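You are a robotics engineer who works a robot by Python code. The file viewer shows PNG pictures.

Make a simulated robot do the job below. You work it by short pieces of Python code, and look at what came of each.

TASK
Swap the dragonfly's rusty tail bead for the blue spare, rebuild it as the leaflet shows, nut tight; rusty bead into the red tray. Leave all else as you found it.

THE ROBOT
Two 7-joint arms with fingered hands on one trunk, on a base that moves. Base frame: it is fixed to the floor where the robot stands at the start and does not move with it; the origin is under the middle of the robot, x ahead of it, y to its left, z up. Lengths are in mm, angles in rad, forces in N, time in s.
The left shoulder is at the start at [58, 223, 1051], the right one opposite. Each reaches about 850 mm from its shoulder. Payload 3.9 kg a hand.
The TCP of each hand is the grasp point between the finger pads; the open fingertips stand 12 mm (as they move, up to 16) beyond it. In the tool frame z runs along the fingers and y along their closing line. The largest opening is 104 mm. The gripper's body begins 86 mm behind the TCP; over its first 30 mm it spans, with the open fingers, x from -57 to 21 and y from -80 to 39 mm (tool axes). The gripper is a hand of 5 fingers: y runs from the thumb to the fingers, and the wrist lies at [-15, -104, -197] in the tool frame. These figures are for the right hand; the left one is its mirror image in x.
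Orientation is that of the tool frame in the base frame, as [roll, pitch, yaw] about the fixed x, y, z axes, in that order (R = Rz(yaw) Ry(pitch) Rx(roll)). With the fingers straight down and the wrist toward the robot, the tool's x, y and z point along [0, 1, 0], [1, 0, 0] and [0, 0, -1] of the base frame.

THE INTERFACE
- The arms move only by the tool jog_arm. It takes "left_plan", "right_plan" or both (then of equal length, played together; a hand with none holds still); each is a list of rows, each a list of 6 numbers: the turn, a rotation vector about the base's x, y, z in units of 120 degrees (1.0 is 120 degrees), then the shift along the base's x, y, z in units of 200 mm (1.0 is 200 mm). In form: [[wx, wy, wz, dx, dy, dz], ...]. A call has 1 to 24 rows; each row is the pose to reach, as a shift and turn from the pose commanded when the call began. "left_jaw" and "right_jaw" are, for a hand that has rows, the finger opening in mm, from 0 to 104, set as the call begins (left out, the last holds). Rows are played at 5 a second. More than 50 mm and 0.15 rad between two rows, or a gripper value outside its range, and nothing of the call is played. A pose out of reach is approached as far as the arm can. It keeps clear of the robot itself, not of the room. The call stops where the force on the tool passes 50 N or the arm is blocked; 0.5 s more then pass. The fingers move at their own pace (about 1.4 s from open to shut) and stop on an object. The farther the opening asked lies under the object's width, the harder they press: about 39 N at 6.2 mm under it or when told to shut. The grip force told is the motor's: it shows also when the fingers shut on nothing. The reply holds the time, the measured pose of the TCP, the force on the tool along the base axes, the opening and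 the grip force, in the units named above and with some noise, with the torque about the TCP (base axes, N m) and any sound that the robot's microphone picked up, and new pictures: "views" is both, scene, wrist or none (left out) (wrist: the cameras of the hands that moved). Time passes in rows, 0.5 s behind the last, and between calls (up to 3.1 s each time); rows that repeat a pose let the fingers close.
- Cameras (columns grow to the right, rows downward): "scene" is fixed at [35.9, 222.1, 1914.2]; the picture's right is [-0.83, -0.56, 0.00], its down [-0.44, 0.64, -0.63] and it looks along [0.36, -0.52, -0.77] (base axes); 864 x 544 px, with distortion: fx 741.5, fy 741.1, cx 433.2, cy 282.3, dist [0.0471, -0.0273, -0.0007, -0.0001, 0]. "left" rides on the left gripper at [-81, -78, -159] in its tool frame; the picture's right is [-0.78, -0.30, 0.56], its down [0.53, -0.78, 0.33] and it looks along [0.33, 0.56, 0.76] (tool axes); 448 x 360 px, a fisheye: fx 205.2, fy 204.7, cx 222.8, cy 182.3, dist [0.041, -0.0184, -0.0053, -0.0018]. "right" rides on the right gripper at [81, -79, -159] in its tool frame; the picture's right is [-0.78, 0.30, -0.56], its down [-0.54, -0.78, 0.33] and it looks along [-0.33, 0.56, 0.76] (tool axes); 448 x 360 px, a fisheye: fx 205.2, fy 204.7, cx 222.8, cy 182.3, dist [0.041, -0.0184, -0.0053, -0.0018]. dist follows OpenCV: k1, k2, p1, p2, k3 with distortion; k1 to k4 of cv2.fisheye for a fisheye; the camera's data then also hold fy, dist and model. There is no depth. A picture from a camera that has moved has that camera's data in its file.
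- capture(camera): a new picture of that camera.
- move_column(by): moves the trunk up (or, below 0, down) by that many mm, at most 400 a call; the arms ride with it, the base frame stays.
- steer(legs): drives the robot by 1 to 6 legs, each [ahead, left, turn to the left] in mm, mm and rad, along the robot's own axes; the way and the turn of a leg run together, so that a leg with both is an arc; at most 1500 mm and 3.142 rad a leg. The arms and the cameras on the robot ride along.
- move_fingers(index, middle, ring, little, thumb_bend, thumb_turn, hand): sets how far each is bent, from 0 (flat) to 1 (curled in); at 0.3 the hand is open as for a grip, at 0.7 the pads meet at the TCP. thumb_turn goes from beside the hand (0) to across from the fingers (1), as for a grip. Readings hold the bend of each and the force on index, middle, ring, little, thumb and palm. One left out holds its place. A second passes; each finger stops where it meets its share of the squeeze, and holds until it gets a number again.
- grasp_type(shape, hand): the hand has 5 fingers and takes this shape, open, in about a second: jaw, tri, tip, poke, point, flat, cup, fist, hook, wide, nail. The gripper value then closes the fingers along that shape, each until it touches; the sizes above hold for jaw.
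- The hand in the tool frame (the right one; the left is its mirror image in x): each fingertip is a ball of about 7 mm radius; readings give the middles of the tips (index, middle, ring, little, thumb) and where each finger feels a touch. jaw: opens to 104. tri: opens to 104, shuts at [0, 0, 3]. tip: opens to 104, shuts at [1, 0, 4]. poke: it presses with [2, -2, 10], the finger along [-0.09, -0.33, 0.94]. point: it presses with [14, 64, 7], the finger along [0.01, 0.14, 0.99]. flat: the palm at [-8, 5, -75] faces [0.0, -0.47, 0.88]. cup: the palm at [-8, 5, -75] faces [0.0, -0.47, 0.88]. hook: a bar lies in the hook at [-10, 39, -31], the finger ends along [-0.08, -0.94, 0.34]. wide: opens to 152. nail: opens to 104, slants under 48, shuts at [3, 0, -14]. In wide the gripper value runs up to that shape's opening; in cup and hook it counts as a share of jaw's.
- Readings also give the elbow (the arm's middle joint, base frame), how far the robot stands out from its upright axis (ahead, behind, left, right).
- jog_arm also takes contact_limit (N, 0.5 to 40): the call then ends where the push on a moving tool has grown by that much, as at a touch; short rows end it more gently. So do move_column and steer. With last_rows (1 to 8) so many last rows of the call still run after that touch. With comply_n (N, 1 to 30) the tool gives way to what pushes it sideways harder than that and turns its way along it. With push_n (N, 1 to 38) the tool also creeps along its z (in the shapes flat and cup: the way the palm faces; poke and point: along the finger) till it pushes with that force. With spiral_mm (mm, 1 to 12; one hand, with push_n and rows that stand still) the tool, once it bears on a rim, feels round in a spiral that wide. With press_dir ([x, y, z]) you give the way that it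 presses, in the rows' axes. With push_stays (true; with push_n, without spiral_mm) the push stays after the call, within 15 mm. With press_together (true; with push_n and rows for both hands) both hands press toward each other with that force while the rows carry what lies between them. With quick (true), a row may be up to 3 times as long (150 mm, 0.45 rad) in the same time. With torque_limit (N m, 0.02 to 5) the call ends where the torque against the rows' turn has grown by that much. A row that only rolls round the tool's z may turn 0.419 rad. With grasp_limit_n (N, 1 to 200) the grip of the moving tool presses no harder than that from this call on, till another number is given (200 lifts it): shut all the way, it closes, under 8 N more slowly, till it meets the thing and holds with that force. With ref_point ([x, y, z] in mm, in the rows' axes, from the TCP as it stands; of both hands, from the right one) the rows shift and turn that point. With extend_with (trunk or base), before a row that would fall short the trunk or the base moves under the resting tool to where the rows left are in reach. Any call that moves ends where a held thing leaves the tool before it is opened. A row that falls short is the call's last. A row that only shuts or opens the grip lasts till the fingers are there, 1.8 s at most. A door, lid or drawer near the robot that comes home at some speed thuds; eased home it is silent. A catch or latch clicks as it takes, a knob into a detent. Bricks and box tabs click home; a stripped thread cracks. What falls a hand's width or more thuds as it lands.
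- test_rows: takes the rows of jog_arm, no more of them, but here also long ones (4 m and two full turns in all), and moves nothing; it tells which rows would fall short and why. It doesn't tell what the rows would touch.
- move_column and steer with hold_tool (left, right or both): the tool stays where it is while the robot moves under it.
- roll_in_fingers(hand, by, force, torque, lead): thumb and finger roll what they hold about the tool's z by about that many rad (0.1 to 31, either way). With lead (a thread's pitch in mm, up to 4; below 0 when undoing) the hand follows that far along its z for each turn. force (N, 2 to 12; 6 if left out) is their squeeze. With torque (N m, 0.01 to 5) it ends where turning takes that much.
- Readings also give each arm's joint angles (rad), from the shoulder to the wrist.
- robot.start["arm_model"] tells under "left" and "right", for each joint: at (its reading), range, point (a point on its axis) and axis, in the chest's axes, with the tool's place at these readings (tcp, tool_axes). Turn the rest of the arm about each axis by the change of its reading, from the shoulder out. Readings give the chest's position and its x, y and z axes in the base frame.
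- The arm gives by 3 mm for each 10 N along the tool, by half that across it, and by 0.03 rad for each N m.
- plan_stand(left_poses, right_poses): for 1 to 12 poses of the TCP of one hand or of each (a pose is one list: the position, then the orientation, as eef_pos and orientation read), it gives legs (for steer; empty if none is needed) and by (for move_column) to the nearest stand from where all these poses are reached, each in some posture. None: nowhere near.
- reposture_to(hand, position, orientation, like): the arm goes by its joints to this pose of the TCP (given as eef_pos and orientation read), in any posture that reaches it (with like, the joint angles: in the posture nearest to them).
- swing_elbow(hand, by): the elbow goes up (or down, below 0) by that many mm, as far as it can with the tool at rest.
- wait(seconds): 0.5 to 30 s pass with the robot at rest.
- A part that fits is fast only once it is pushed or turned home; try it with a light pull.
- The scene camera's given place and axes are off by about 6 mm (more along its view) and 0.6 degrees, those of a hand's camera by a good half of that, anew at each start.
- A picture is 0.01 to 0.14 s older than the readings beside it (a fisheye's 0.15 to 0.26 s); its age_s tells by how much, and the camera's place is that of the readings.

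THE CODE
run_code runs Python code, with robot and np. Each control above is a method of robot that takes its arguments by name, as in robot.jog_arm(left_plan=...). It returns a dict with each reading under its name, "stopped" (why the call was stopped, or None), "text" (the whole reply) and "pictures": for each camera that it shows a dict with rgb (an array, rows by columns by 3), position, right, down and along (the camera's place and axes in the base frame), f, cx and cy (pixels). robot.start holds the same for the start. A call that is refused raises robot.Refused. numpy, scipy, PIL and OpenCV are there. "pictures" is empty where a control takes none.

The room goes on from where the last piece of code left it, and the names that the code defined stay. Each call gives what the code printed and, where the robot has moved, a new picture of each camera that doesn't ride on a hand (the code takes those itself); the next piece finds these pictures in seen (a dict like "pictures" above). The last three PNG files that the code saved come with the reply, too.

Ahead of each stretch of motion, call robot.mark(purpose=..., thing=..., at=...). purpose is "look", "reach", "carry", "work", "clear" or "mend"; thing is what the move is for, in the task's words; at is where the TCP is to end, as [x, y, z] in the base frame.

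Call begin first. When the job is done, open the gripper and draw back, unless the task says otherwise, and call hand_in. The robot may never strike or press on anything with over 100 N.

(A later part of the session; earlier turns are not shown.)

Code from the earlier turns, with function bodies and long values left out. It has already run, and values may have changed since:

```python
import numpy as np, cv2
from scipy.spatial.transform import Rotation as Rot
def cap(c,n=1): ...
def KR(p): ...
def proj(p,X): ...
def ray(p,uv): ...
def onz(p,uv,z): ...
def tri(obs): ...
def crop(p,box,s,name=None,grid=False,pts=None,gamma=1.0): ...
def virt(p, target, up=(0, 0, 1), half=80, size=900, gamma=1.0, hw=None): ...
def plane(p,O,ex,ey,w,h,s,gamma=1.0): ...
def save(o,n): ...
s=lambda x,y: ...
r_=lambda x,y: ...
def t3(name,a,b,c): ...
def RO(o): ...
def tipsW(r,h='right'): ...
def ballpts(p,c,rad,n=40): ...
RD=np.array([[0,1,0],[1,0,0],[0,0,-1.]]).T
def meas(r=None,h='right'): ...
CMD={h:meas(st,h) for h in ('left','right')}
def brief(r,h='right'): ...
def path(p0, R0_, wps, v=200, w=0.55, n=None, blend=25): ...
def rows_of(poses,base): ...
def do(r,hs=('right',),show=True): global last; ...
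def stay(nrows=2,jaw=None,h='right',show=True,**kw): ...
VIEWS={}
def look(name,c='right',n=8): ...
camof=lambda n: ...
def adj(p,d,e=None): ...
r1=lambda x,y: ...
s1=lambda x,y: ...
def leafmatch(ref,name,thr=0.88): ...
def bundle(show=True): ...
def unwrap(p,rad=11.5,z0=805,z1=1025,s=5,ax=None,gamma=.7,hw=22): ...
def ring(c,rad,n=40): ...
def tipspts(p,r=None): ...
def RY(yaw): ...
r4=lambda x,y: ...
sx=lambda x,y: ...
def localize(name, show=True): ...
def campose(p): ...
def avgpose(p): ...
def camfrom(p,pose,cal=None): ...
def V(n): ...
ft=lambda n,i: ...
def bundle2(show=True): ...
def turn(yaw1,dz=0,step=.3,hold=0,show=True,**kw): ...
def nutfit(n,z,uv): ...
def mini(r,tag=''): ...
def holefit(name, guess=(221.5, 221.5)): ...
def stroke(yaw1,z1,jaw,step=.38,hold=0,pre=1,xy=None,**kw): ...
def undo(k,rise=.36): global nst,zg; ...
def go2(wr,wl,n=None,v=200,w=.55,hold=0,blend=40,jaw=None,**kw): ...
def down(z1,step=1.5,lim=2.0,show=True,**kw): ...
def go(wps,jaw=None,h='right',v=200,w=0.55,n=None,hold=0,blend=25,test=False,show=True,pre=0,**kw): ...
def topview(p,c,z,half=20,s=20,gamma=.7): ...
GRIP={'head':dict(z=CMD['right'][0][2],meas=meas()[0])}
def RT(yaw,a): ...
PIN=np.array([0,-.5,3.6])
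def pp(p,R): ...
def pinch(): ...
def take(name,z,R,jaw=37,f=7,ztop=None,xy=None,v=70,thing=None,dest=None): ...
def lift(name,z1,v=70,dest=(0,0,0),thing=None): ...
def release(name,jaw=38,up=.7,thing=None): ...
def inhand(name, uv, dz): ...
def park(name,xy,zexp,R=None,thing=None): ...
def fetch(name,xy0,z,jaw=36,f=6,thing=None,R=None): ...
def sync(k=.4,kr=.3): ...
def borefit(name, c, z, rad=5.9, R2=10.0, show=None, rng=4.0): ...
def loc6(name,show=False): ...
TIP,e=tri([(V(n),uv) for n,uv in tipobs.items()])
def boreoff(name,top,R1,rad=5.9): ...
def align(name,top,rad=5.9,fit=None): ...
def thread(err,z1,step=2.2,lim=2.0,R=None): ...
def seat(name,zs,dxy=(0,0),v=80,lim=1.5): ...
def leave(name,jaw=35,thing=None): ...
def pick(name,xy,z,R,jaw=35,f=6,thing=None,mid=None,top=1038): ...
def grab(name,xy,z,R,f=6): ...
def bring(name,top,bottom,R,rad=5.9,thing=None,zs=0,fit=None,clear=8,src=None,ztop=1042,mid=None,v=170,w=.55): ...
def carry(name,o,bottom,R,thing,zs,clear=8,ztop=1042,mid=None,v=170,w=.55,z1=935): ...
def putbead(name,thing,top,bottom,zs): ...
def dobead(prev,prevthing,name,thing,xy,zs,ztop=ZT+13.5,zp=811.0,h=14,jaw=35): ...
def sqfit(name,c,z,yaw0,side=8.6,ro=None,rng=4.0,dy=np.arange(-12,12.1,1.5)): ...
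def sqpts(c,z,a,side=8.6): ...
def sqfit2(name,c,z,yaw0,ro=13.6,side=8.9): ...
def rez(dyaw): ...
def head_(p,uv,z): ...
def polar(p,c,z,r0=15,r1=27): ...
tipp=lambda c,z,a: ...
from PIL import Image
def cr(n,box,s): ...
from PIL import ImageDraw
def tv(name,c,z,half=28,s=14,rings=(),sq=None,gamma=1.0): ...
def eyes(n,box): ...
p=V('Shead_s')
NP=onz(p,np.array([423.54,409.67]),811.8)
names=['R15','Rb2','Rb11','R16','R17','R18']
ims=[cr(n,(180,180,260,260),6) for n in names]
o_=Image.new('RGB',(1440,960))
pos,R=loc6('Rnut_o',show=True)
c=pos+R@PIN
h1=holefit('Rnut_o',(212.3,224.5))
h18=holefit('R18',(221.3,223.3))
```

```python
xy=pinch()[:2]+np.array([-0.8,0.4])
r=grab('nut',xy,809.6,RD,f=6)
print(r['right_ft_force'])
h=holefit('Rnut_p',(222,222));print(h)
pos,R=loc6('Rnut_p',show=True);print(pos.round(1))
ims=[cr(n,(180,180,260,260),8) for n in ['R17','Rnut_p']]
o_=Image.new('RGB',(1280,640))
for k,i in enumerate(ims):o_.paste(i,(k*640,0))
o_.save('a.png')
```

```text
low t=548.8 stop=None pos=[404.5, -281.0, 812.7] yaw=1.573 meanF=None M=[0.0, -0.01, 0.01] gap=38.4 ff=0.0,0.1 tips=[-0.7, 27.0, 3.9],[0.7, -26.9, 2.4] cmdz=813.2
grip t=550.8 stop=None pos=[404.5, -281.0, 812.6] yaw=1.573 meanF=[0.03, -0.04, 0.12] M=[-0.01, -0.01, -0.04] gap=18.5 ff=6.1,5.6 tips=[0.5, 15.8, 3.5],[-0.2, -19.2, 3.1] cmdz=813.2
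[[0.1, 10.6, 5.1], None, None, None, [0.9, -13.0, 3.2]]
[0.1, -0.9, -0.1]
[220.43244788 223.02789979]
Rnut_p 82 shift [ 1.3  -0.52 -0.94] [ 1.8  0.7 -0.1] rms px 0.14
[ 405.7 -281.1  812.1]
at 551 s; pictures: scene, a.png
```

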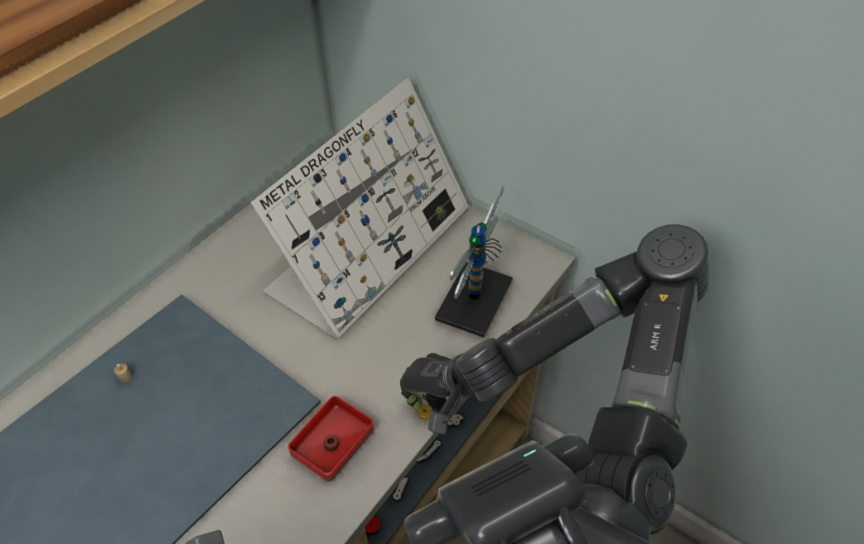

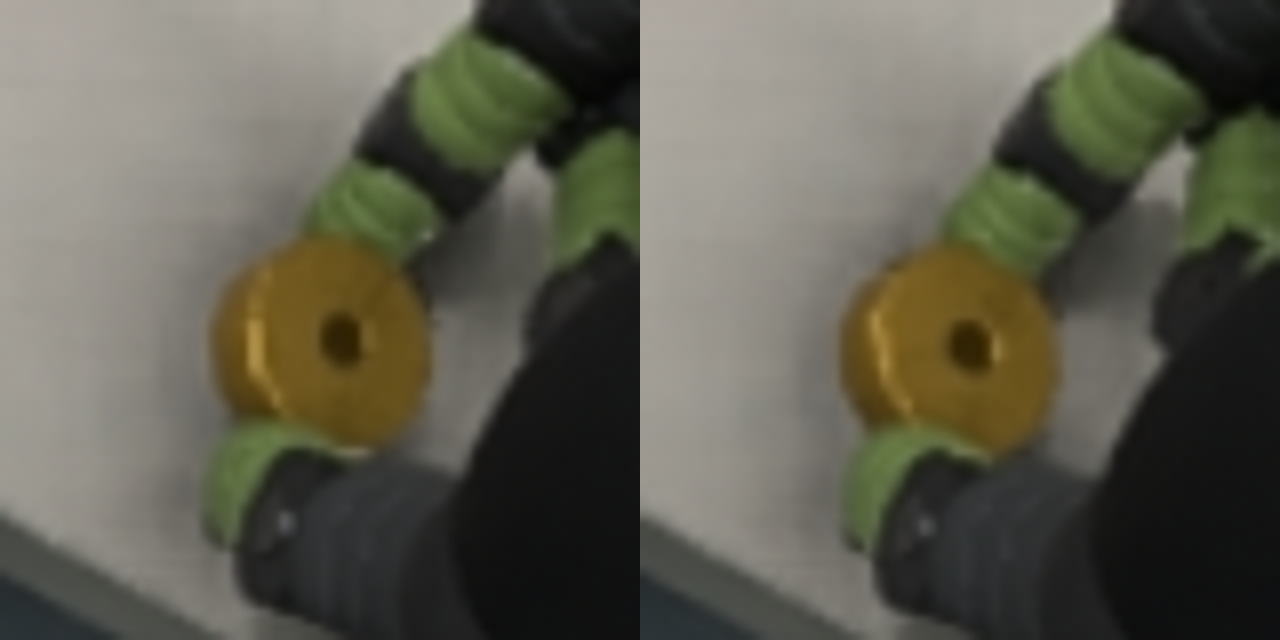

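```python
q=onz(V('Rnut_p'),h,811.5);NH=R.T@(q-pos);print('hole in tool frame',NH.round(2))
Rn=RY(2.3)
o=(Rn@(NH-PIN))[:2];print(o)
r=carry('nut',o,7.2,Rn,'nut',1007.5,clear=6,ztop=1040,mid=[pp((440,-385,1040),RY(1.9))])
h2=holefit('Rnut_h',h);print('hole px',h2)
pos,R=loc6('Rnut_h',show=True)
q=onz(V('Rnut_h'),h2,pos[2]-NH[2]);print('tcp seen',pos.round(2),'cmd',CMD['right'][0].round(2),'hole',q.round(2),'corr',(TIP[:2]-q[:2]).round(2))
look('Snut_h','scene')
p=V('Rnut_h')
crop(p,(170,180,260,270),9,'a.png',pts=proj(p,np.array([TIP])))
crop(V('Snut_h'),(455,200,505,255),14,'b.png')
```

```text
hole in tool frame [ 0.19 -1.71  0.6 ]
[-1.03040567 -0.65971517]
hover t=554.9 stop=None pos=[466.7, -533.2, 1021.3] yaw=2.296 meanF=[0.13, 0.3, -0.37] M=[-0.03, 0.0, -0.01] gap=18.2 ff=5.5,5.6 tips=[0.5, 15.8, 3.5],[-0.2, -19.2, 3.1] cmdz=1020.7
hole px [220.86171274 223.00390114]
Rnut_h 33 shift [ 0.7  -1.75 -1.54] [-0.8  0.4 -0.4] rms px 0.1
tcp seen [ 466.79 -533.84 1019.32] cmd [ 465.01 -533.01 1020.73] hole [ 465.84 -534.98 1018.72] corr [-2.13  0.17]
at 555 s; pictures: scene, a.png, b.png
```

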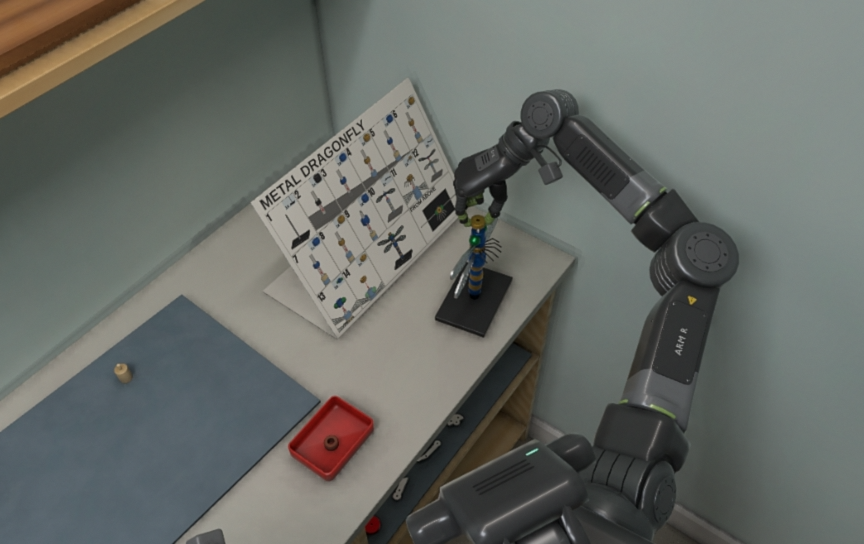

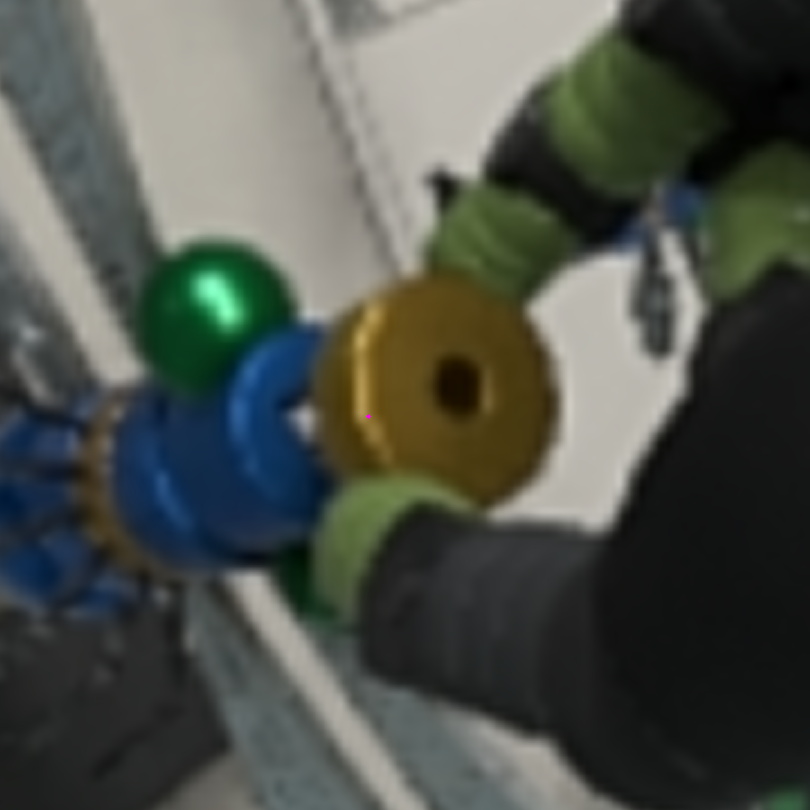

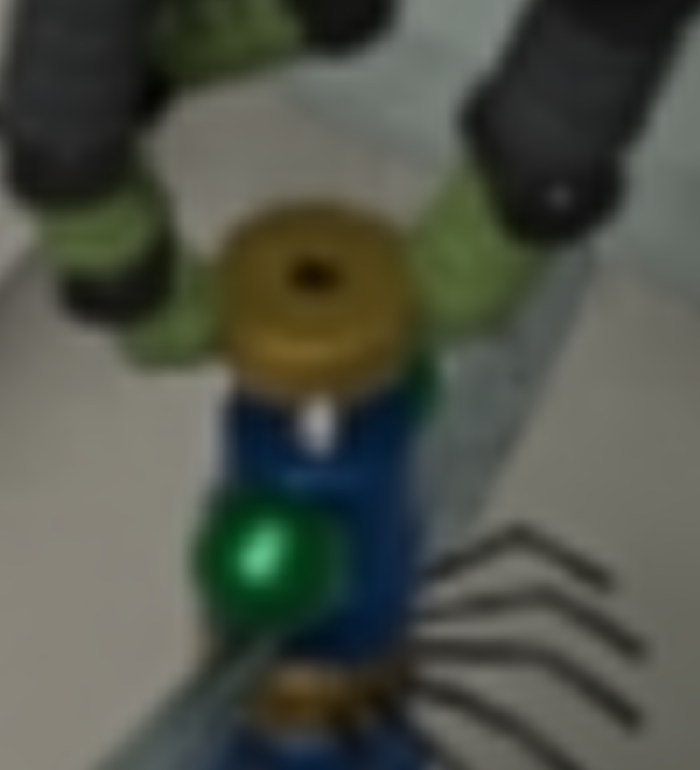

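```python
def darkfit(name,guess,rad=3.2):
    im=VIEWS[name]['f32'];R_=im[...,0]-im[...,2]
    x0,y0=int(round(guess[0]))-4,int(round(guess[1]))-4
    w=R_[y0:y0+9,x0:x0+9];bg=np.median(w);m=np.clip((bg-w)/bg,0,.7);m[m<.15]=0
    yy,xx=np.mgrid[:9,:9];m[(xx-4)**2+(yy-4)**2>rad**2]=0
    return np.array([x0+(m*xx).sum()/m.sum(),y0+(m*yy).sum()/m.sum()])
hs=darkfit('Snut_h',(477,219.2));print(hs)
X,e=tri([(V('Snut_h'),hs),(V('Rnut_h'),h2)]);print('hole tri',X.round(2),e)
hs0=darkfit('Shead_s',(423.5,409.7));X0,e=tri([(V('Shead_s'),hs0),(V('Rnut_o'),h1)]);print('on table',X0.round(2),e)
# rays to the hole while unscrewing: nearest point to the vertical through TIP
for n in ['R14','R15','Ra','Rb2','Rb3','Rb5','Rb8','Rb10','Rb11','R16']:
    try:
        pos_,R_=loc6(n);hh=holefit(n,(222,222));p=V(n);d=ray(p,hh);o0=p['position']
        t=((TIP[:2]-o0[:2])@d[:2])/(d[:2]@d[:2]);P=o0+t*d
        print(n,'tcp',pos_.round(1),'closest',P.round(2),'miss',(P[:2]-TIP[:2]).round(2),'top-tcp',round(P[2]-pos_[2],2))
    except Exception as ex: print(n,ex)
for n in ['S1','S10','S12','S13','S17','S19']:
    print(n, VIEWS[n]['reading']['time_s'])
ims=[cr(n,(455,200,505,255),9) for n in ['S13','S19','Snut_o','Snut_h']]
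o_=Image.new('RGB',(1800,495))
for k,i in enumerate(ims):o_.paste(i,(k*450,0))
o_.save('a.png')
ims=[tv(n,c_[:2],c_[2],rings=[(c_[:2],12.3),(c_[:2],2.7)],half=22,s=14,gamma=.8) for n,c_ in [('Rnut_p',onz(V('Rnut_p'),h,811.5)),('Rnut_h',q)]]
o_=Image.new('RGB',(1232,616))
for k,i in enumerate(ims):o_.paste(i,(k*616,0))
o_.save('b.png')
ims=[cr(n,(195,200,245,250),14) for n in ['Rnut_p','Rnut_h']]
o_=Image.new('RGB',(1400,700))
for k,i in enumerate(ims):o_.paste(i,(k*700,0))
o_.save('c.png')
```

```text
[477.35376039 219.75766009]
hole tri [ 465.44 -534.89 1018.76] [array([-0.1, -0.2]), array([-0.3,  0.1])]
on table [ 402.74 -278.47  815.95] [array([ 0., -0.]), array([-0.1, -0.1])]
R14 tcp [ 463.4 -535.2 1009.5] closest [ 463.61 -534.6  1009.95] miss [-0.1   0.21] top-tcp 0.41
R15 tcp [ 463.3 -533.8 1009.2] closest [ 463.72 -534.7  1009.18] miss [0.01 0.11] top-tcp -0.07
Ra tcp [ 463.5 -534.8 1012.7] closest [ 463.56 -534.5  1013.94] miss [-0.15  0.31] top-tcp 1.26
Rb2 tcp [ 463.7 -533.9 1010.1] closest [ 463.74 -534.49 1009.89] miss [0.03 0.32] top-tcp -0.2
Rb3 tcp [ 464.3 -534.2 1010.3] closest [ 463.72 -534.63 1009.69] miss [0.02 0.18] top-tcp -0.64
Rb5 tcp [ 464.4 -534.  1011.3] closest [ 463.73 -534.5  1011.02] miss [0.03 0.31] top-tcp -0.29
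Rb8 tcp [ 464.2 -533.8 1012.6] closest [ 463.74 -534.41 1011.99] miss [0.04 0.4 ] top-tcp -0.66
Rb10 tcp [ 464.1 -533.9 1013.1] closest [ 463.73 -534.51 1013.72] miss [0.03 0.3 ] top-tcp 0.57
Rb11 tcp [ 463.8 -534.1 1013.8] closest [ 463.65 -535.32 1015.18] miss [-0.05 -0.52] top-tcp 1.41
R16 tcp [ 463.2 -534.5 1029.8] closest [ 463.63 -535.52 1030.17] miss [-0.07 -0.71] top-tcp 0.4
S1 3.6
S10 113.0
S12 115.7
S13 117.5
S17 198.0
S19 203.6
at 555 s; pictures: a.png, b.png, c.png
```

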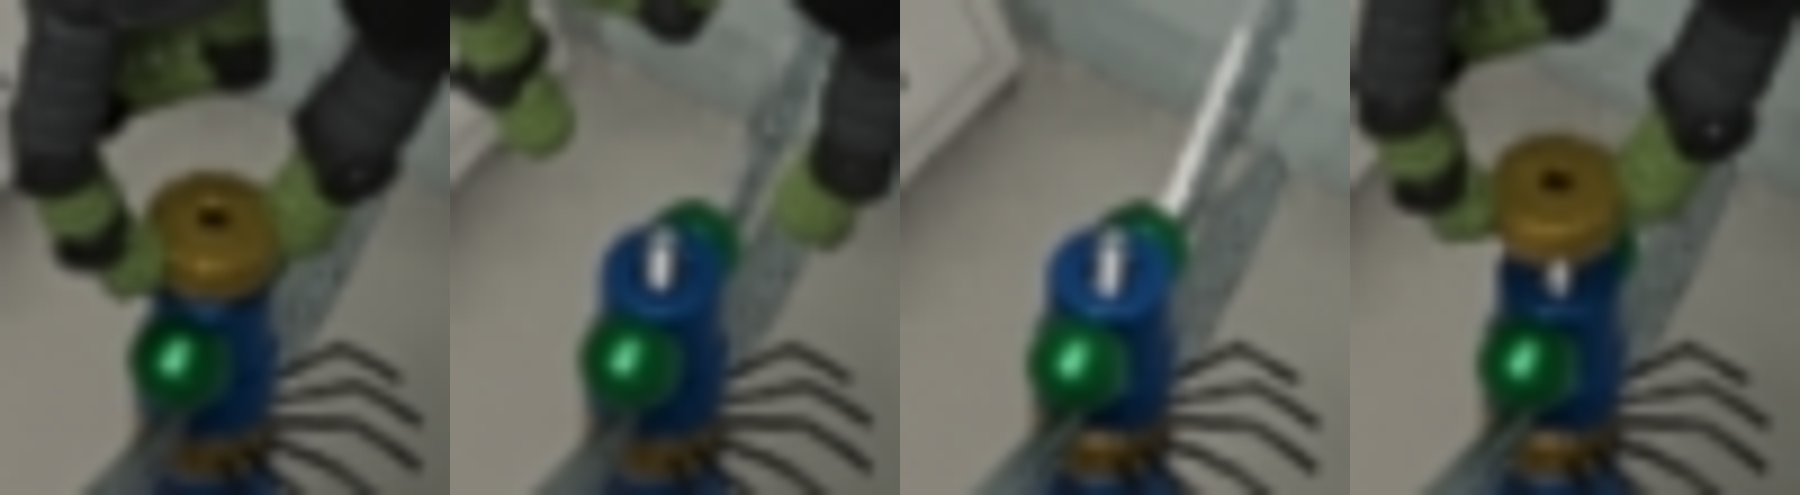

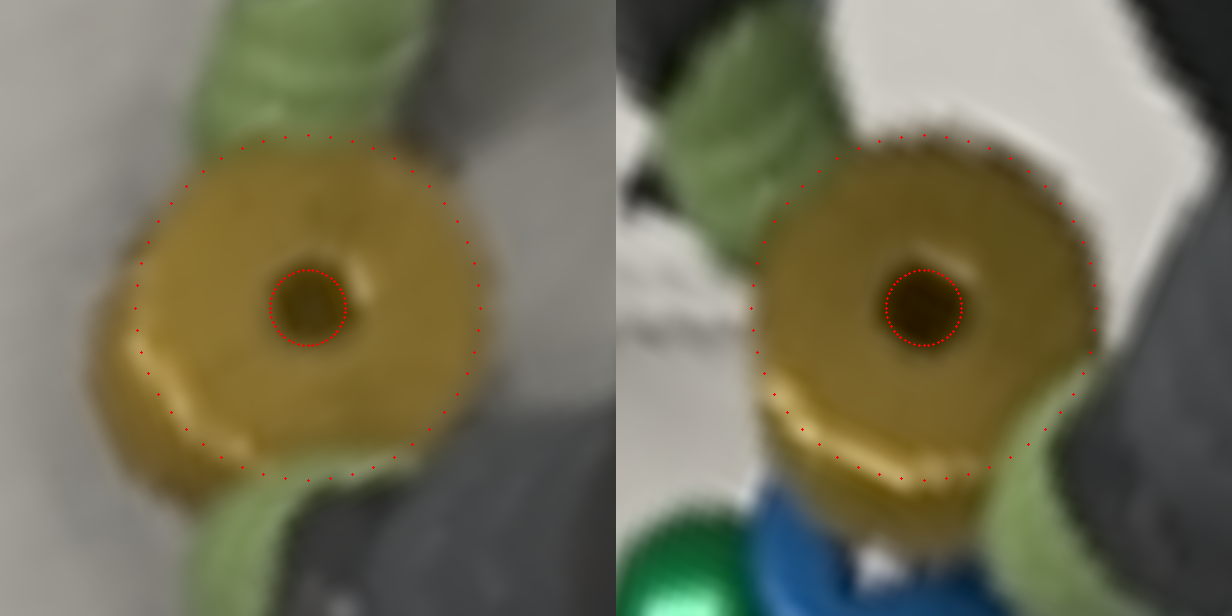

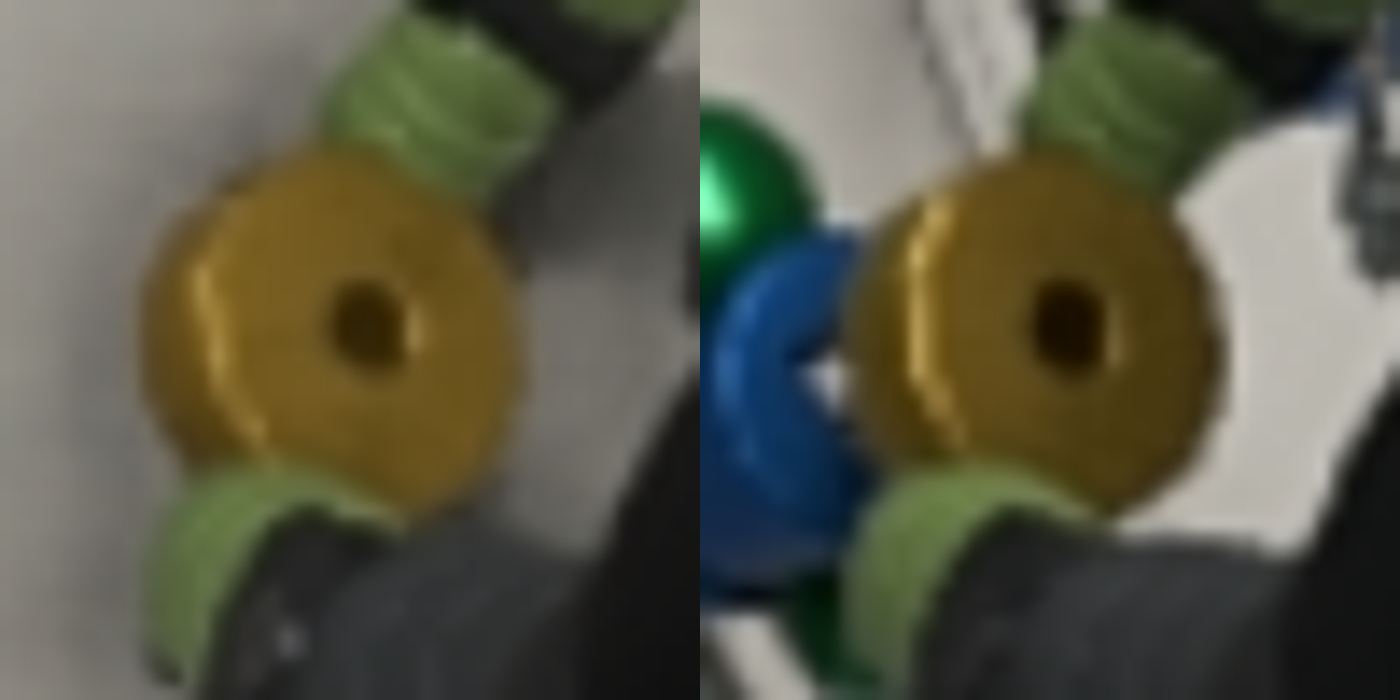

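```python
AXV=np.array([463.72,-534.55])
def nutpos(tag):
    look('Rn'+tag);look('Sn'+tag,'scene')
    hh=holefit('Rn'+tag,(221,222.7));pos_,R_=loc6('Rn'+tag)
    q_=onz(V('Rn'+tag),hh,pos_[2]-NH[2])
    g=proj(V('Sn'+tag),np.array([q_]))[0]
    try:
        hs_=darkfit('Sn'+tag,g);X_,e_=tri([(V('Sn'+tag),hs_),(V('Rn'+tag),hh)])
    except Exception as ex: X_,e_=q_*np.nan,None
    print(tag,'px',hh.round(2),'tcp seen',pos_.round(2),'cmd',CMD['right'][0].round(2),'hole',q_.round(2),'tri',X_.round(2),e_,'corr',(AXV-q_[:2]).round(2),(AXV-X_[:2]).round(2))
    return q_,X_,pos_,R_
p0=CMD['right'][0]
r=go([(p0+[-1.9,.35,-2.8],None)],n=2,hold=2,show=False);mini(r,'near')
q,X,pos,R=nutpos('1')
```

```text
near t=555.9 stop=None pos=[464.3, -532.6, 1017.0] yaw=2.296 meanF=[-0.48, 0.02, -0.05] M=[0.01, 0.04, 0.01] gap=18.2 ff=5.5,5.5 tips=[0.5, 15.8, 3.5],[-0.2, -19.2, 3.1] cmdz=1017.9
1 px [220.77 223.  ] tcp seen [ 464.36 -532.8  1016.81] cmd [ 463.11 -532.66 1017.93] hole [ 463.32 -533.89 1016.21] tri [ 463.05 -533.85 1016.47] [array([-0., -0.]), array([-0.1,  0. ])] corr [ 0.4  -0.66] [ 0.67 -0.7 ]
at 556 s; pictures: scene
```

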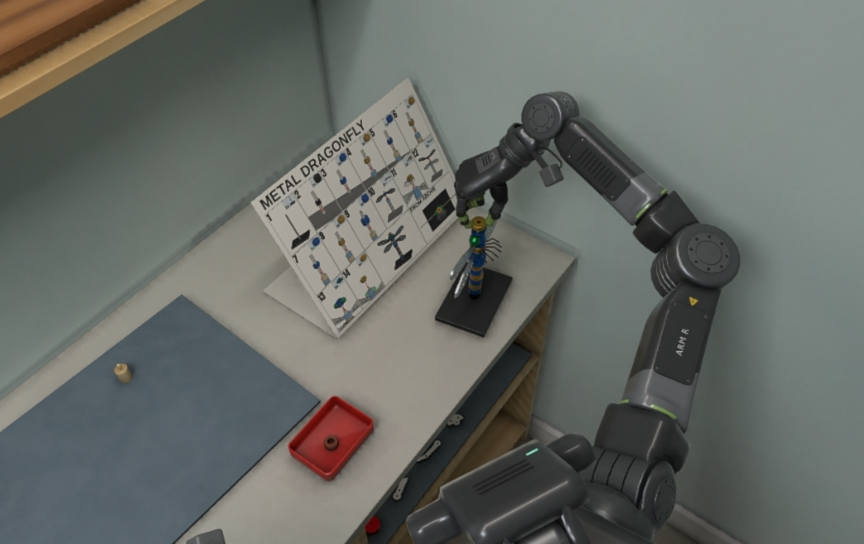

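```python
r=thread(np.array([0.5,-0.7]),pinch()[2]-7.5,step=.7,lim=2.2)
q,X,pos,R=nutpos('2')
crop(V('Rn2'),(180,190,250,260),10,'a.png')
crop(V('Sn2'),(455,200,505,255),14,'b.png')
```

```text
thread t=557.8 stop=stopped in row 7 (right hand): the force on the tool changed by as much as was asked; the commanded pose now lies on the row's line, as far along as the tool got pos=[464.7, -532.1, 1013.4] yaw=2.296 meanF=None M=[-0.01, -0.04, 0.02] gap=17.8 ff=5.7,5.5 tips=[-0.4, 16.6, 3.9],[-1.0, -19.8, 2.6] cmdz=1013.4
   >> stopped in row 7 (right hand): the force on the tool changed by as much as was asked; the commanded pose now lies on the row's line, as far along as the tool got
   F [0.9, -1.6, -0.1] pinch [ 463.2 -533.7 1009.8]
2 px [221.33 223.2 ] tcp seen [ 464.21 -533.04 1013.87] cmd [ 463.61 -533.36 1013.4 ] hole [ 463.66 -534.53 1013.27] tri [ 463.12 -534.47 1014.  ] [array([-0., -0.]), array([-0.,  0.])] corr [ 0.06 -0.02] [ 0.6  -0.08]
at 558 s; pictures: scene, a.png, b.png
```

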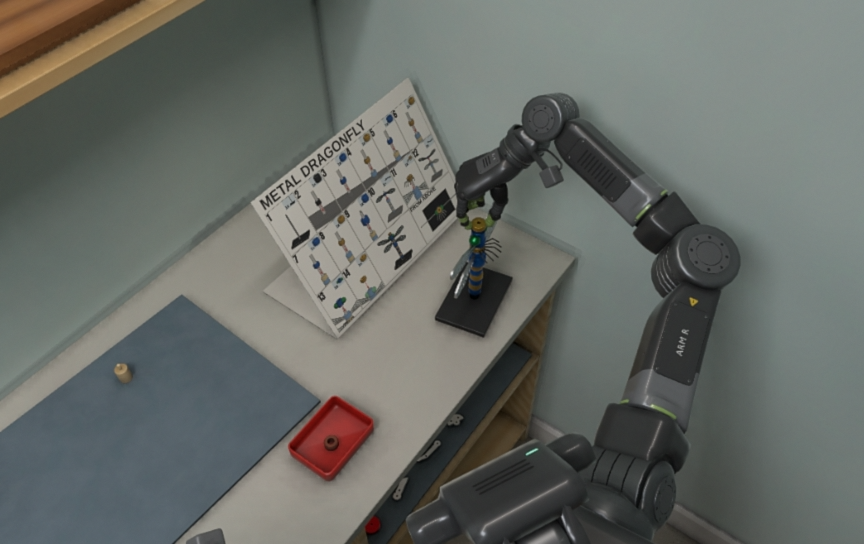

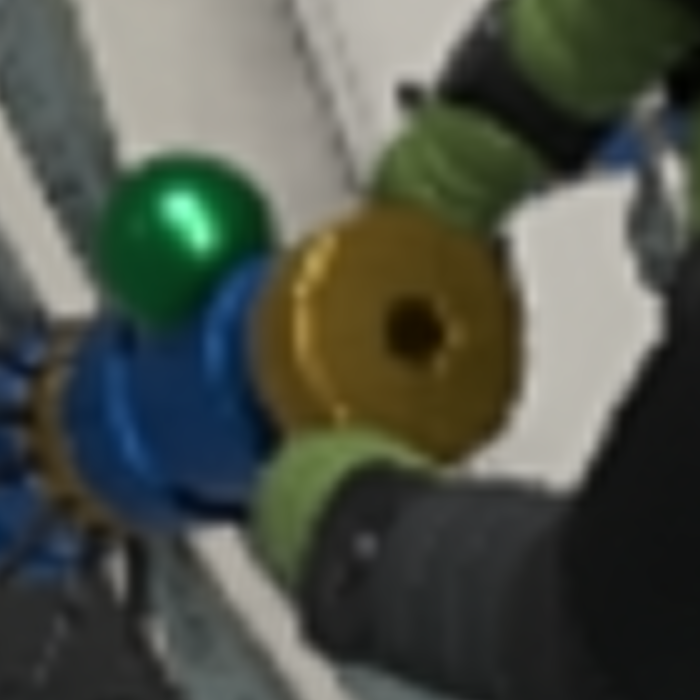

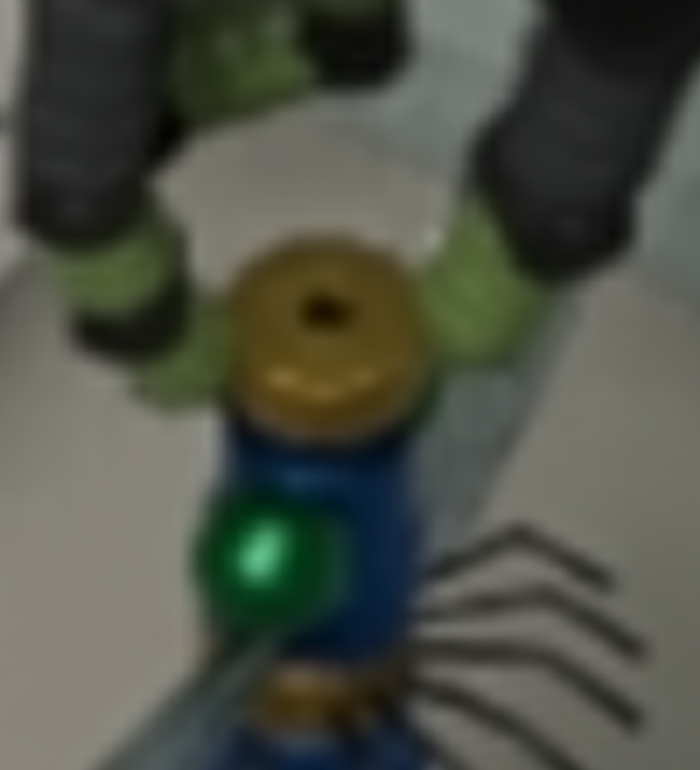

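```python
from scipy.optimize import least_squares
from scipy import ndimage as ni
def goldness(name):
    im=VIEWS[name]['f32'];r_,g_,b_=im[...,0],im[...,1],im[...,2]
    return (r_-b_)/(r_+g_+b_+1), (g_-r_)/(r_+g_+b_+1)
def nutmodel(c,tx,ty,rad=12.6,th=10.0,ch=1.0,n=72):
    Rm=Rot.from_rotvec([tx,ty,0]).as_matrix();t=np.linspace(0,2*np.pi,n,endpoint=False);u=np.stack([np.cos(t),np.sin(t),0*t],1)
    rings_=[u*(rad-ch),u*rad+[0,0,-ch],u*rad+[0,0,-th+ch],u*(rad-ch)+[0,0,-th]]
    return [c+x@Rm.T for x in rings_]
def overlay(name,c,tx,ty,box,s,**kw):
    I=cr(name,box,s);d=ImageDraw.Draw(I)
    rs=nutmodel(c,tx,ty,**kw);P=np.vstack([proj(V(name),x) for x in rs])
    hull=cv2.convexHull(P.astype(np.float32))[:,0]
    f=lambda uv:((uv[0]+.5-box[0])*s,(uv[1]+.5-box[1])*s)
    for uv in hull: u,v=f(uv);d.ellipse((u-1,v-1,u+1,v+1),fill=(255,0,0))
    for uv in proj(V(name),(rs[0]+rs[1])/2)[::2]: u,v=f(uv);d.ellipse((u-1,v-1,u+1,v+1),fill=(0,255,255))
    u,v=f(proj(V(name),np.array([c]))[0]);d.ellipse((u-2,v-2,u+2,v+2),fill=(255,255,255))
    return I
Xs={}
for tag in ['1','2']:
    hh=holefit('Rn'+tag,(221,222.7));g=proj(V('Sn'+tag),np.array([X]))[0]+([0,-1.2] if tag=='1' else [0,0])
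    Xs[tag]=tri([(V('Sn'+tag),darkfit('Sn'+tag,g)),(V('Rn'+tag),hh)])[0]
o_=Image.new('RGB',(1400,1400))
for k,tag in enumerate(['1','2']):
    o_.paste(overlay('Rn'+tag,Xs[tag],0,0,(196,198,246,248),14),(k*700,0))
    o_.paste(overlay('Sn'+tag,Xs[tag],0,0,(464,209,492,237),25),(k*700,700))
o_.save('a.png');print(Xs)
```

```text
{'1': array([ 462.59388541, -533.78636523, 1016.90248798]), '2': array([ 463.12095818, -534.46541489, 1013.99771886])}
at 558 s; pictures: a.png
```

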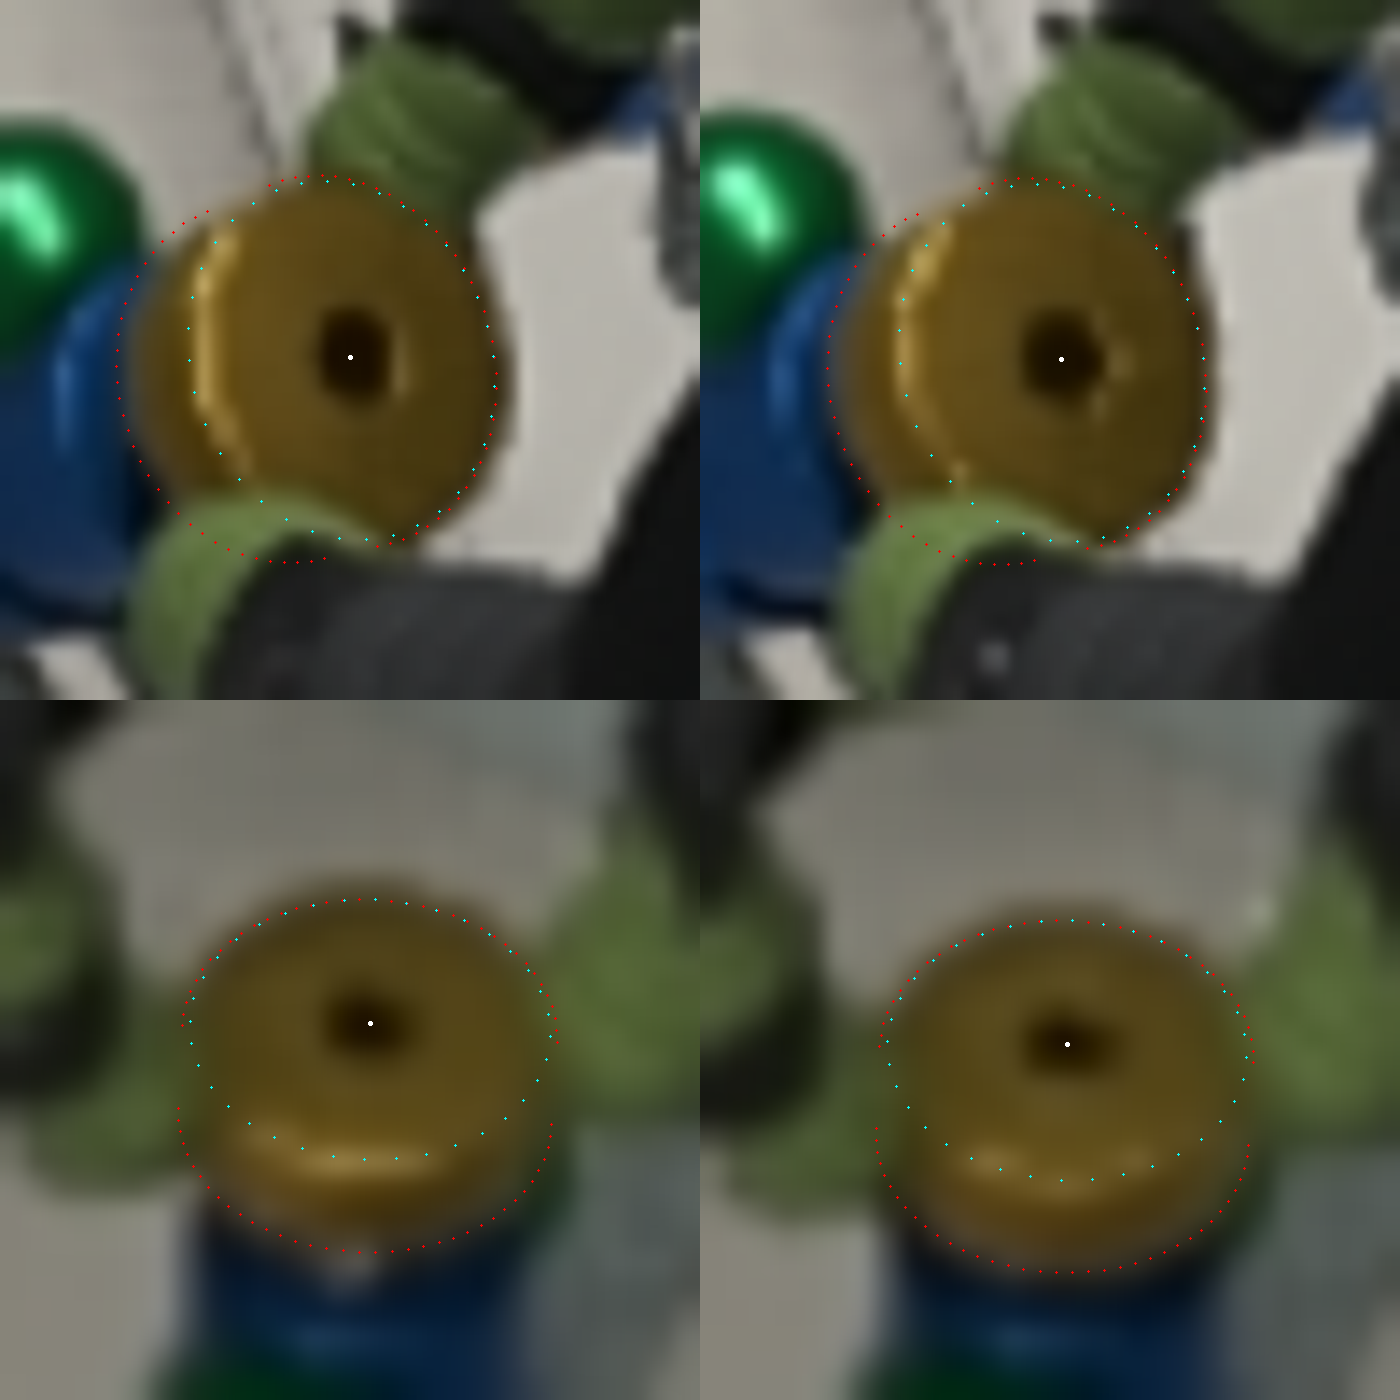

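```python
def armerr(yaw): 
    a=(yaw+.3)/2.6;return np.array([0,-.6])*(1-a)+np.array([.6,.35])*a
def axcmd(yaw,nh): return AXV-(RY(yaw)@np.r_[nh[:2],0])[:2]-armerr(yaw)
def screw(yaw1,z1,nh,jaw=None,step=.38,pre=1,hold=0,**kw):
    p0,R0_=CMD['right'];y0=Rot.from_matrix(R0_).as_euler('xyz')[2]
    n=int(np.ceil(abs(yaw1-y0)/step+1))
    vel=np.minimum(1,np.minimum(np.arange(n)+.9,n-np.arange(n)-.2)/1.7);u=np.cumsum(vel)/vel.sum()
    poses=[(np.r_[axcmd(y0,nh),p0[2]],RY(y0))]*pre+[(np.r_[axcmd(y0+(yaw1-y0)*a,nh),p0[2]+(z1-p0[2])*a],RY(y0+(yaw1-y0)*a)) for a in u]
    poses+=[poses[-1]]*hold
    a={'right_plan':rows_of(poses,CMD['right'])}
    if jaw is not None:a['right_jaw']=jaw
    r=robot.jog_arm(**a,**kw)
    m=meas(r)
    if r['stopped']:
        yy=Rot.from_matrix(m[1]).as_euler('xyz')[2];CMD['right']=(np.r_[axcmd(yy,nh),m[0][2]],RY(yy))
    elif 'push_n' in kw: CMD['right']=(np.r_[poses[-1][0][:2],m[0][2]],poses[-1][1])
    else: CMD['right']=poses[-1]
    return do(r,show=False)
print(axcmd(2.3,NH),axcmd(-.3,NH),CMD['right'][0], Rot.from_matrix(CMD['right'][1]).as_euler('xyz'))
robot.mark(purpose='work',thing='nut',at=[463,-535,1013])
nh=np.array([0.1,-1.6])
r=screw(-0.3,CMD['right'][0][2],nh,step=.25,pre=4,hold=2,push_n=3);mini(r,'start')
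q,X,pos,R=nutpos('3')
o_=Image.new('RGB',(1400,700))
o_.paste(overlay('Rn3',X,0,0,(196,198,246,248),14),(0,0))
o_.paste(overlay('Sn3',X,0,0,(464,209,492,237),25),(700,0));o_.save('a.png')
```

```text
[ 464.52325828 -533.90714682] [ 463.02938094 -535.52414629] [ 463.60805084 -533.36323451 1013.4       ] [ 3.14159265e+00 -2.22044605e-16  2.30000000e+00]
start t=561.5 stop=None pos=[463.4, -534.9, 1013.4] yaw=-0.303 meanF=[-0.87, -1.32, 1.84] M=[-0.02, 0.01, 0.0] gap=18.3 ff=6.9,5.2 tips=[-0.4, 16.6, 3.9],[-1.0, -19.8, 2.6] cmdz=1013.4
3 px [221.64 223.52] tcp seen [ 463.76 -536.24 1013.43] cmd [ 463.15 -535.45 1013.4 ] hole [ 463.1  -534.44 1012.83] tri [ 463.45 -534.31 1013.43] [array([-0.,  0.]), array([ 0., -0.])] corr [ 0.62 -0.11] [ 0.27 -0.24]
at 562 s; pictures: scene, a.png
```

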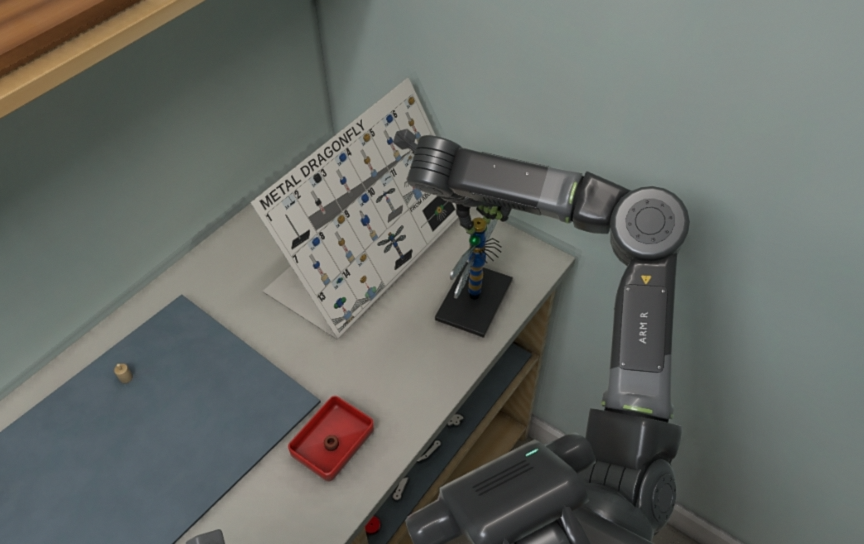

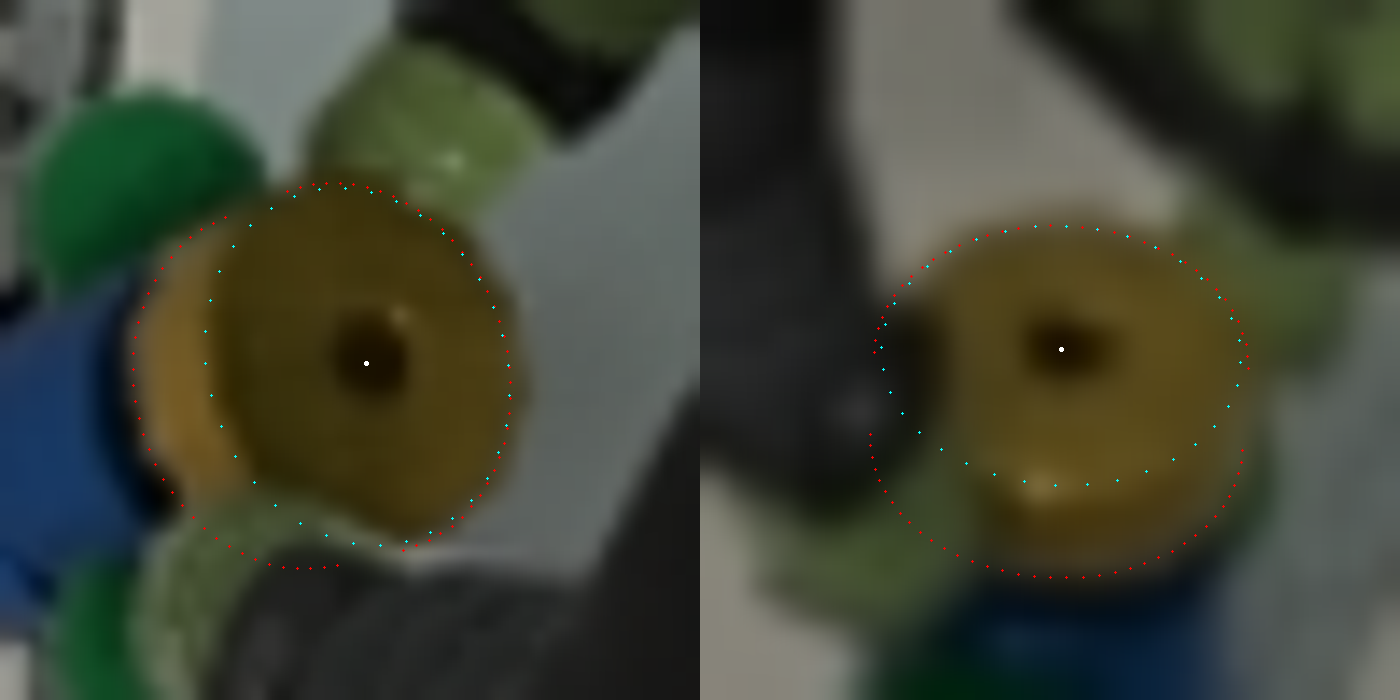

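```python
p0,R0_=CMD['right']
poses=[(p0+[0,0,.5*(i+1)],R0_) for i in range(5)]+[(p0+[0,0,2.5],R0_)]*2
r=robot.jog_arm(right_plan=rows_of(poses,CMD['right']),contact_limit=4.5)
CMD['right']=(np.r_[p0[:2],meas(r)[0][2]],R0_) if r['stopped'] else poses[-1]
do(r,show=False);mini(r,'pull');print(r['right_ft_force'])
q,X,pos,R=nutpos('4')
```

```text
pull t=563.1 stop=None pos=[462.8, -534.1, 1014.2] yaw=-0.298 meanF=[-1.8, -0.78, -0.47] M=[0.03, 0.01, 0.02] gap=17.4 ff=6.5,5.1 tips=[0.9, 16.3, 3.7],[0.1, -19.6, 2.8] cmdz=1015.9
[-1.9, -1.8, -0.1]
4 px [220.75 223.53] tcp seen [ 463.4  -536.01 1014.21] cmd [ 463.15 -535.45 1015.9 ] hole [ 463.71 -534.03 1013.61] tri [ 463.37 -534.36 1013.38] [array([-0.1,  0.1]), array([ 0.2, -0.2])] corr [ 0.01 -0.52] [ 0.35 -0.19]
at 563 s; pictures: scene
```

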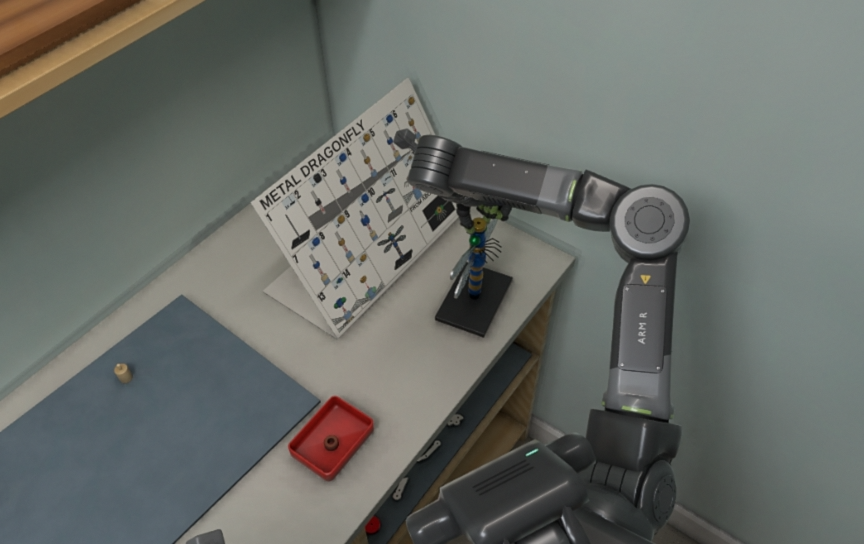

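```python
CMD['right']=(np.r_[CMD['right'][0][:2],1014.3],CMD['right'][1])
p0,R0_=CMD['right']
poses=[(p0+[-.4,-.3,.5*(i+1)],R0_) for i in range(3)]+[(p0+[-.4,-.3,1.5],R0_)]*3
r=robot.jog_arm(right_plan=rows_of(poses,CMD['right']),contact_limit=4.0)
CMD['right']=(np.r_[poses[-1][0][:2],meas(r)[0][2]],R0_) if r['stopped'] else poses[-1]
do(r,show=False);mini(r,'pull');print(r['right_ft_force'])
q,X,pos,R=nutpos('5')
```

```text
pull t=564.5 stop=None pos=[464.1, -535.9, 1014.4] yaw=-0.298 meanF=[-2.15, -0.28, -2.5] M=[0.01, -0.02, 0.0] gap=17.3 ff=5.8,4.8 tips=[0.9, 16.3, 3.7],[0.1, -19.6, 2.8] cmdz=1015.8
[-1.9, -0.4, -2.6]
5 px [220.45 223.91] tcp seen [ 463.47 -536.28 1014.69] cmd [ 462.75 -535.75 1015.8 ] hole [ 464.1  -533.86 1014.09] tri [ 463.44 -534.36 1013.39] [array([-0.1,  0.1]), array([ 0.2, -0.2])] corr [-0.38 -0.69] [ 0.28 -0.19]
at 565 s; pictures: scene
```

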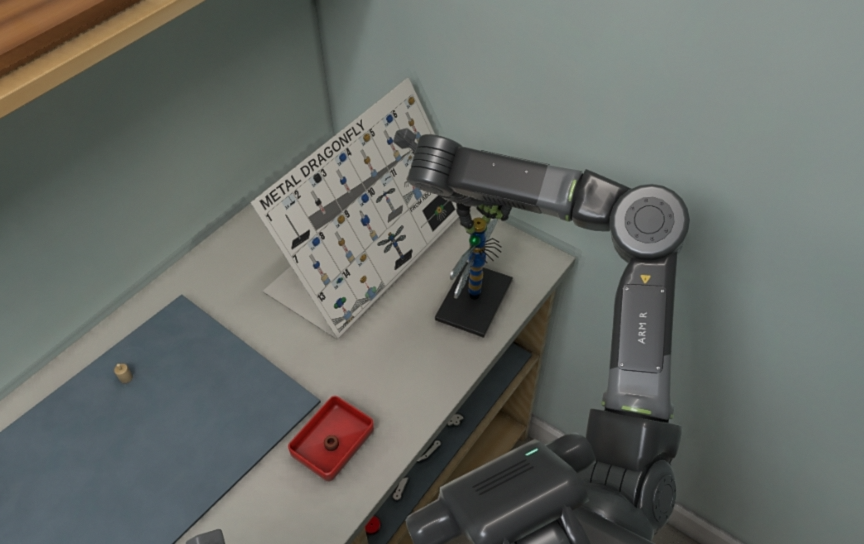

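```python
def armerr(yaw): 
    a=(yaw+.3)/2.6;return np.array([.4,-.6])*(1-a)+np.array([.6,.35])*a
robot.mark(purpose='work',thing='nut',at=[463,-535,1009])
# first row: take the pull off while the fingers open
r=screw(2.3,1012.6,np.array([0,-1.4]),jaw=32,pre=1) if False else None
p0,R0_=CMD['right'];nh=np.array([0,-.8])
y0=-0.3;n=8
vel=np.minimum(1,np.minimum(np.arange(n)+.9,n-np.arange(n)-.2)/1.7);u=np.cumsum(vel)/vel.sum()
poses=[(p0,R0_)]+[(np.r_[axcmd(y0+2.6*a,nh*min(1,2*a)+np.array([0,-1.6])*(1-min(1,2*a))),p0[2]+(1012.6-p0[2])*a],RY(y0+2.6*a)) for a in u]
r=robot.jog_arm(right_plan=rows_of(poses,CMD['right']),right_jaw=32);CMD['right']=poses[-1];do(r,show=False);mini(r,'back')
q,X,pos,R=nutpos('6')
r=screw(-0.3,1012.27,nh,jaw=0,pre=2,hold=2,grasp_limit_n=6);mini(r,'s2')
q,X,pos,R=nutpos('7')
ims=[cr(n,(186,188,256,258),10) for n in ['Rn6','Rn7']]
o_=Image.new('RGB',(1400,700))
for k,i in enumerate(ims):o_.paste(i,(k*700,0))
o_.save('a.png')
```

```text
back t=567.8 stop=None pos=[463.6, -532.8, 1012.5] yaw=2.302 meanF=None M=[-0.01, -0.01, 0.0] gap=32.3 ff=0.1,0.0 tips=[0.0, 24.3, 4.6],[-0.3, -24.3, 3.3] cmdz=1012.6
6 px [222.07 222.97] tcp seen [ 464.26 -533.55 1011.3 ] cmd [ 463.72 -534.37 1012.6 ] hole [ 464.6  -535.14 1010.7 ] tri [ 463.97 -535.11 1011.98] [array([0.1, 0.1]), array([ 0.3, -0. ])] corr [-0.88  0.59] [-0.25  0.56]
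s2 t=571.1 stop=None pos=[461.7, -533.9, 1012.1] yaw=-0.302 meanF=[0.62, -1.31, 0.4] M=[-0.03, 0.01, 0.04] gap=18.5 ff=5.7,5.2 tips=[-0.4, 17.2, 3.9],[0.3, -17.8, 3.5] cmdz=1012.3
7 px [221.84 221.89] tcp seen [ 463.59 -534.72 1012.52] cmd [ 463.08 -534.71 1012.27] hole [ 462.79 -534.54 1011.91] tri [ 463.45 -534.2  1012.91] [array([ 0., -0.]), array([-0.,  0.])] corr [ 0.93 -0.01] [ 0.27 -0.35]
at 571 s; pictures: scene, a.png
```

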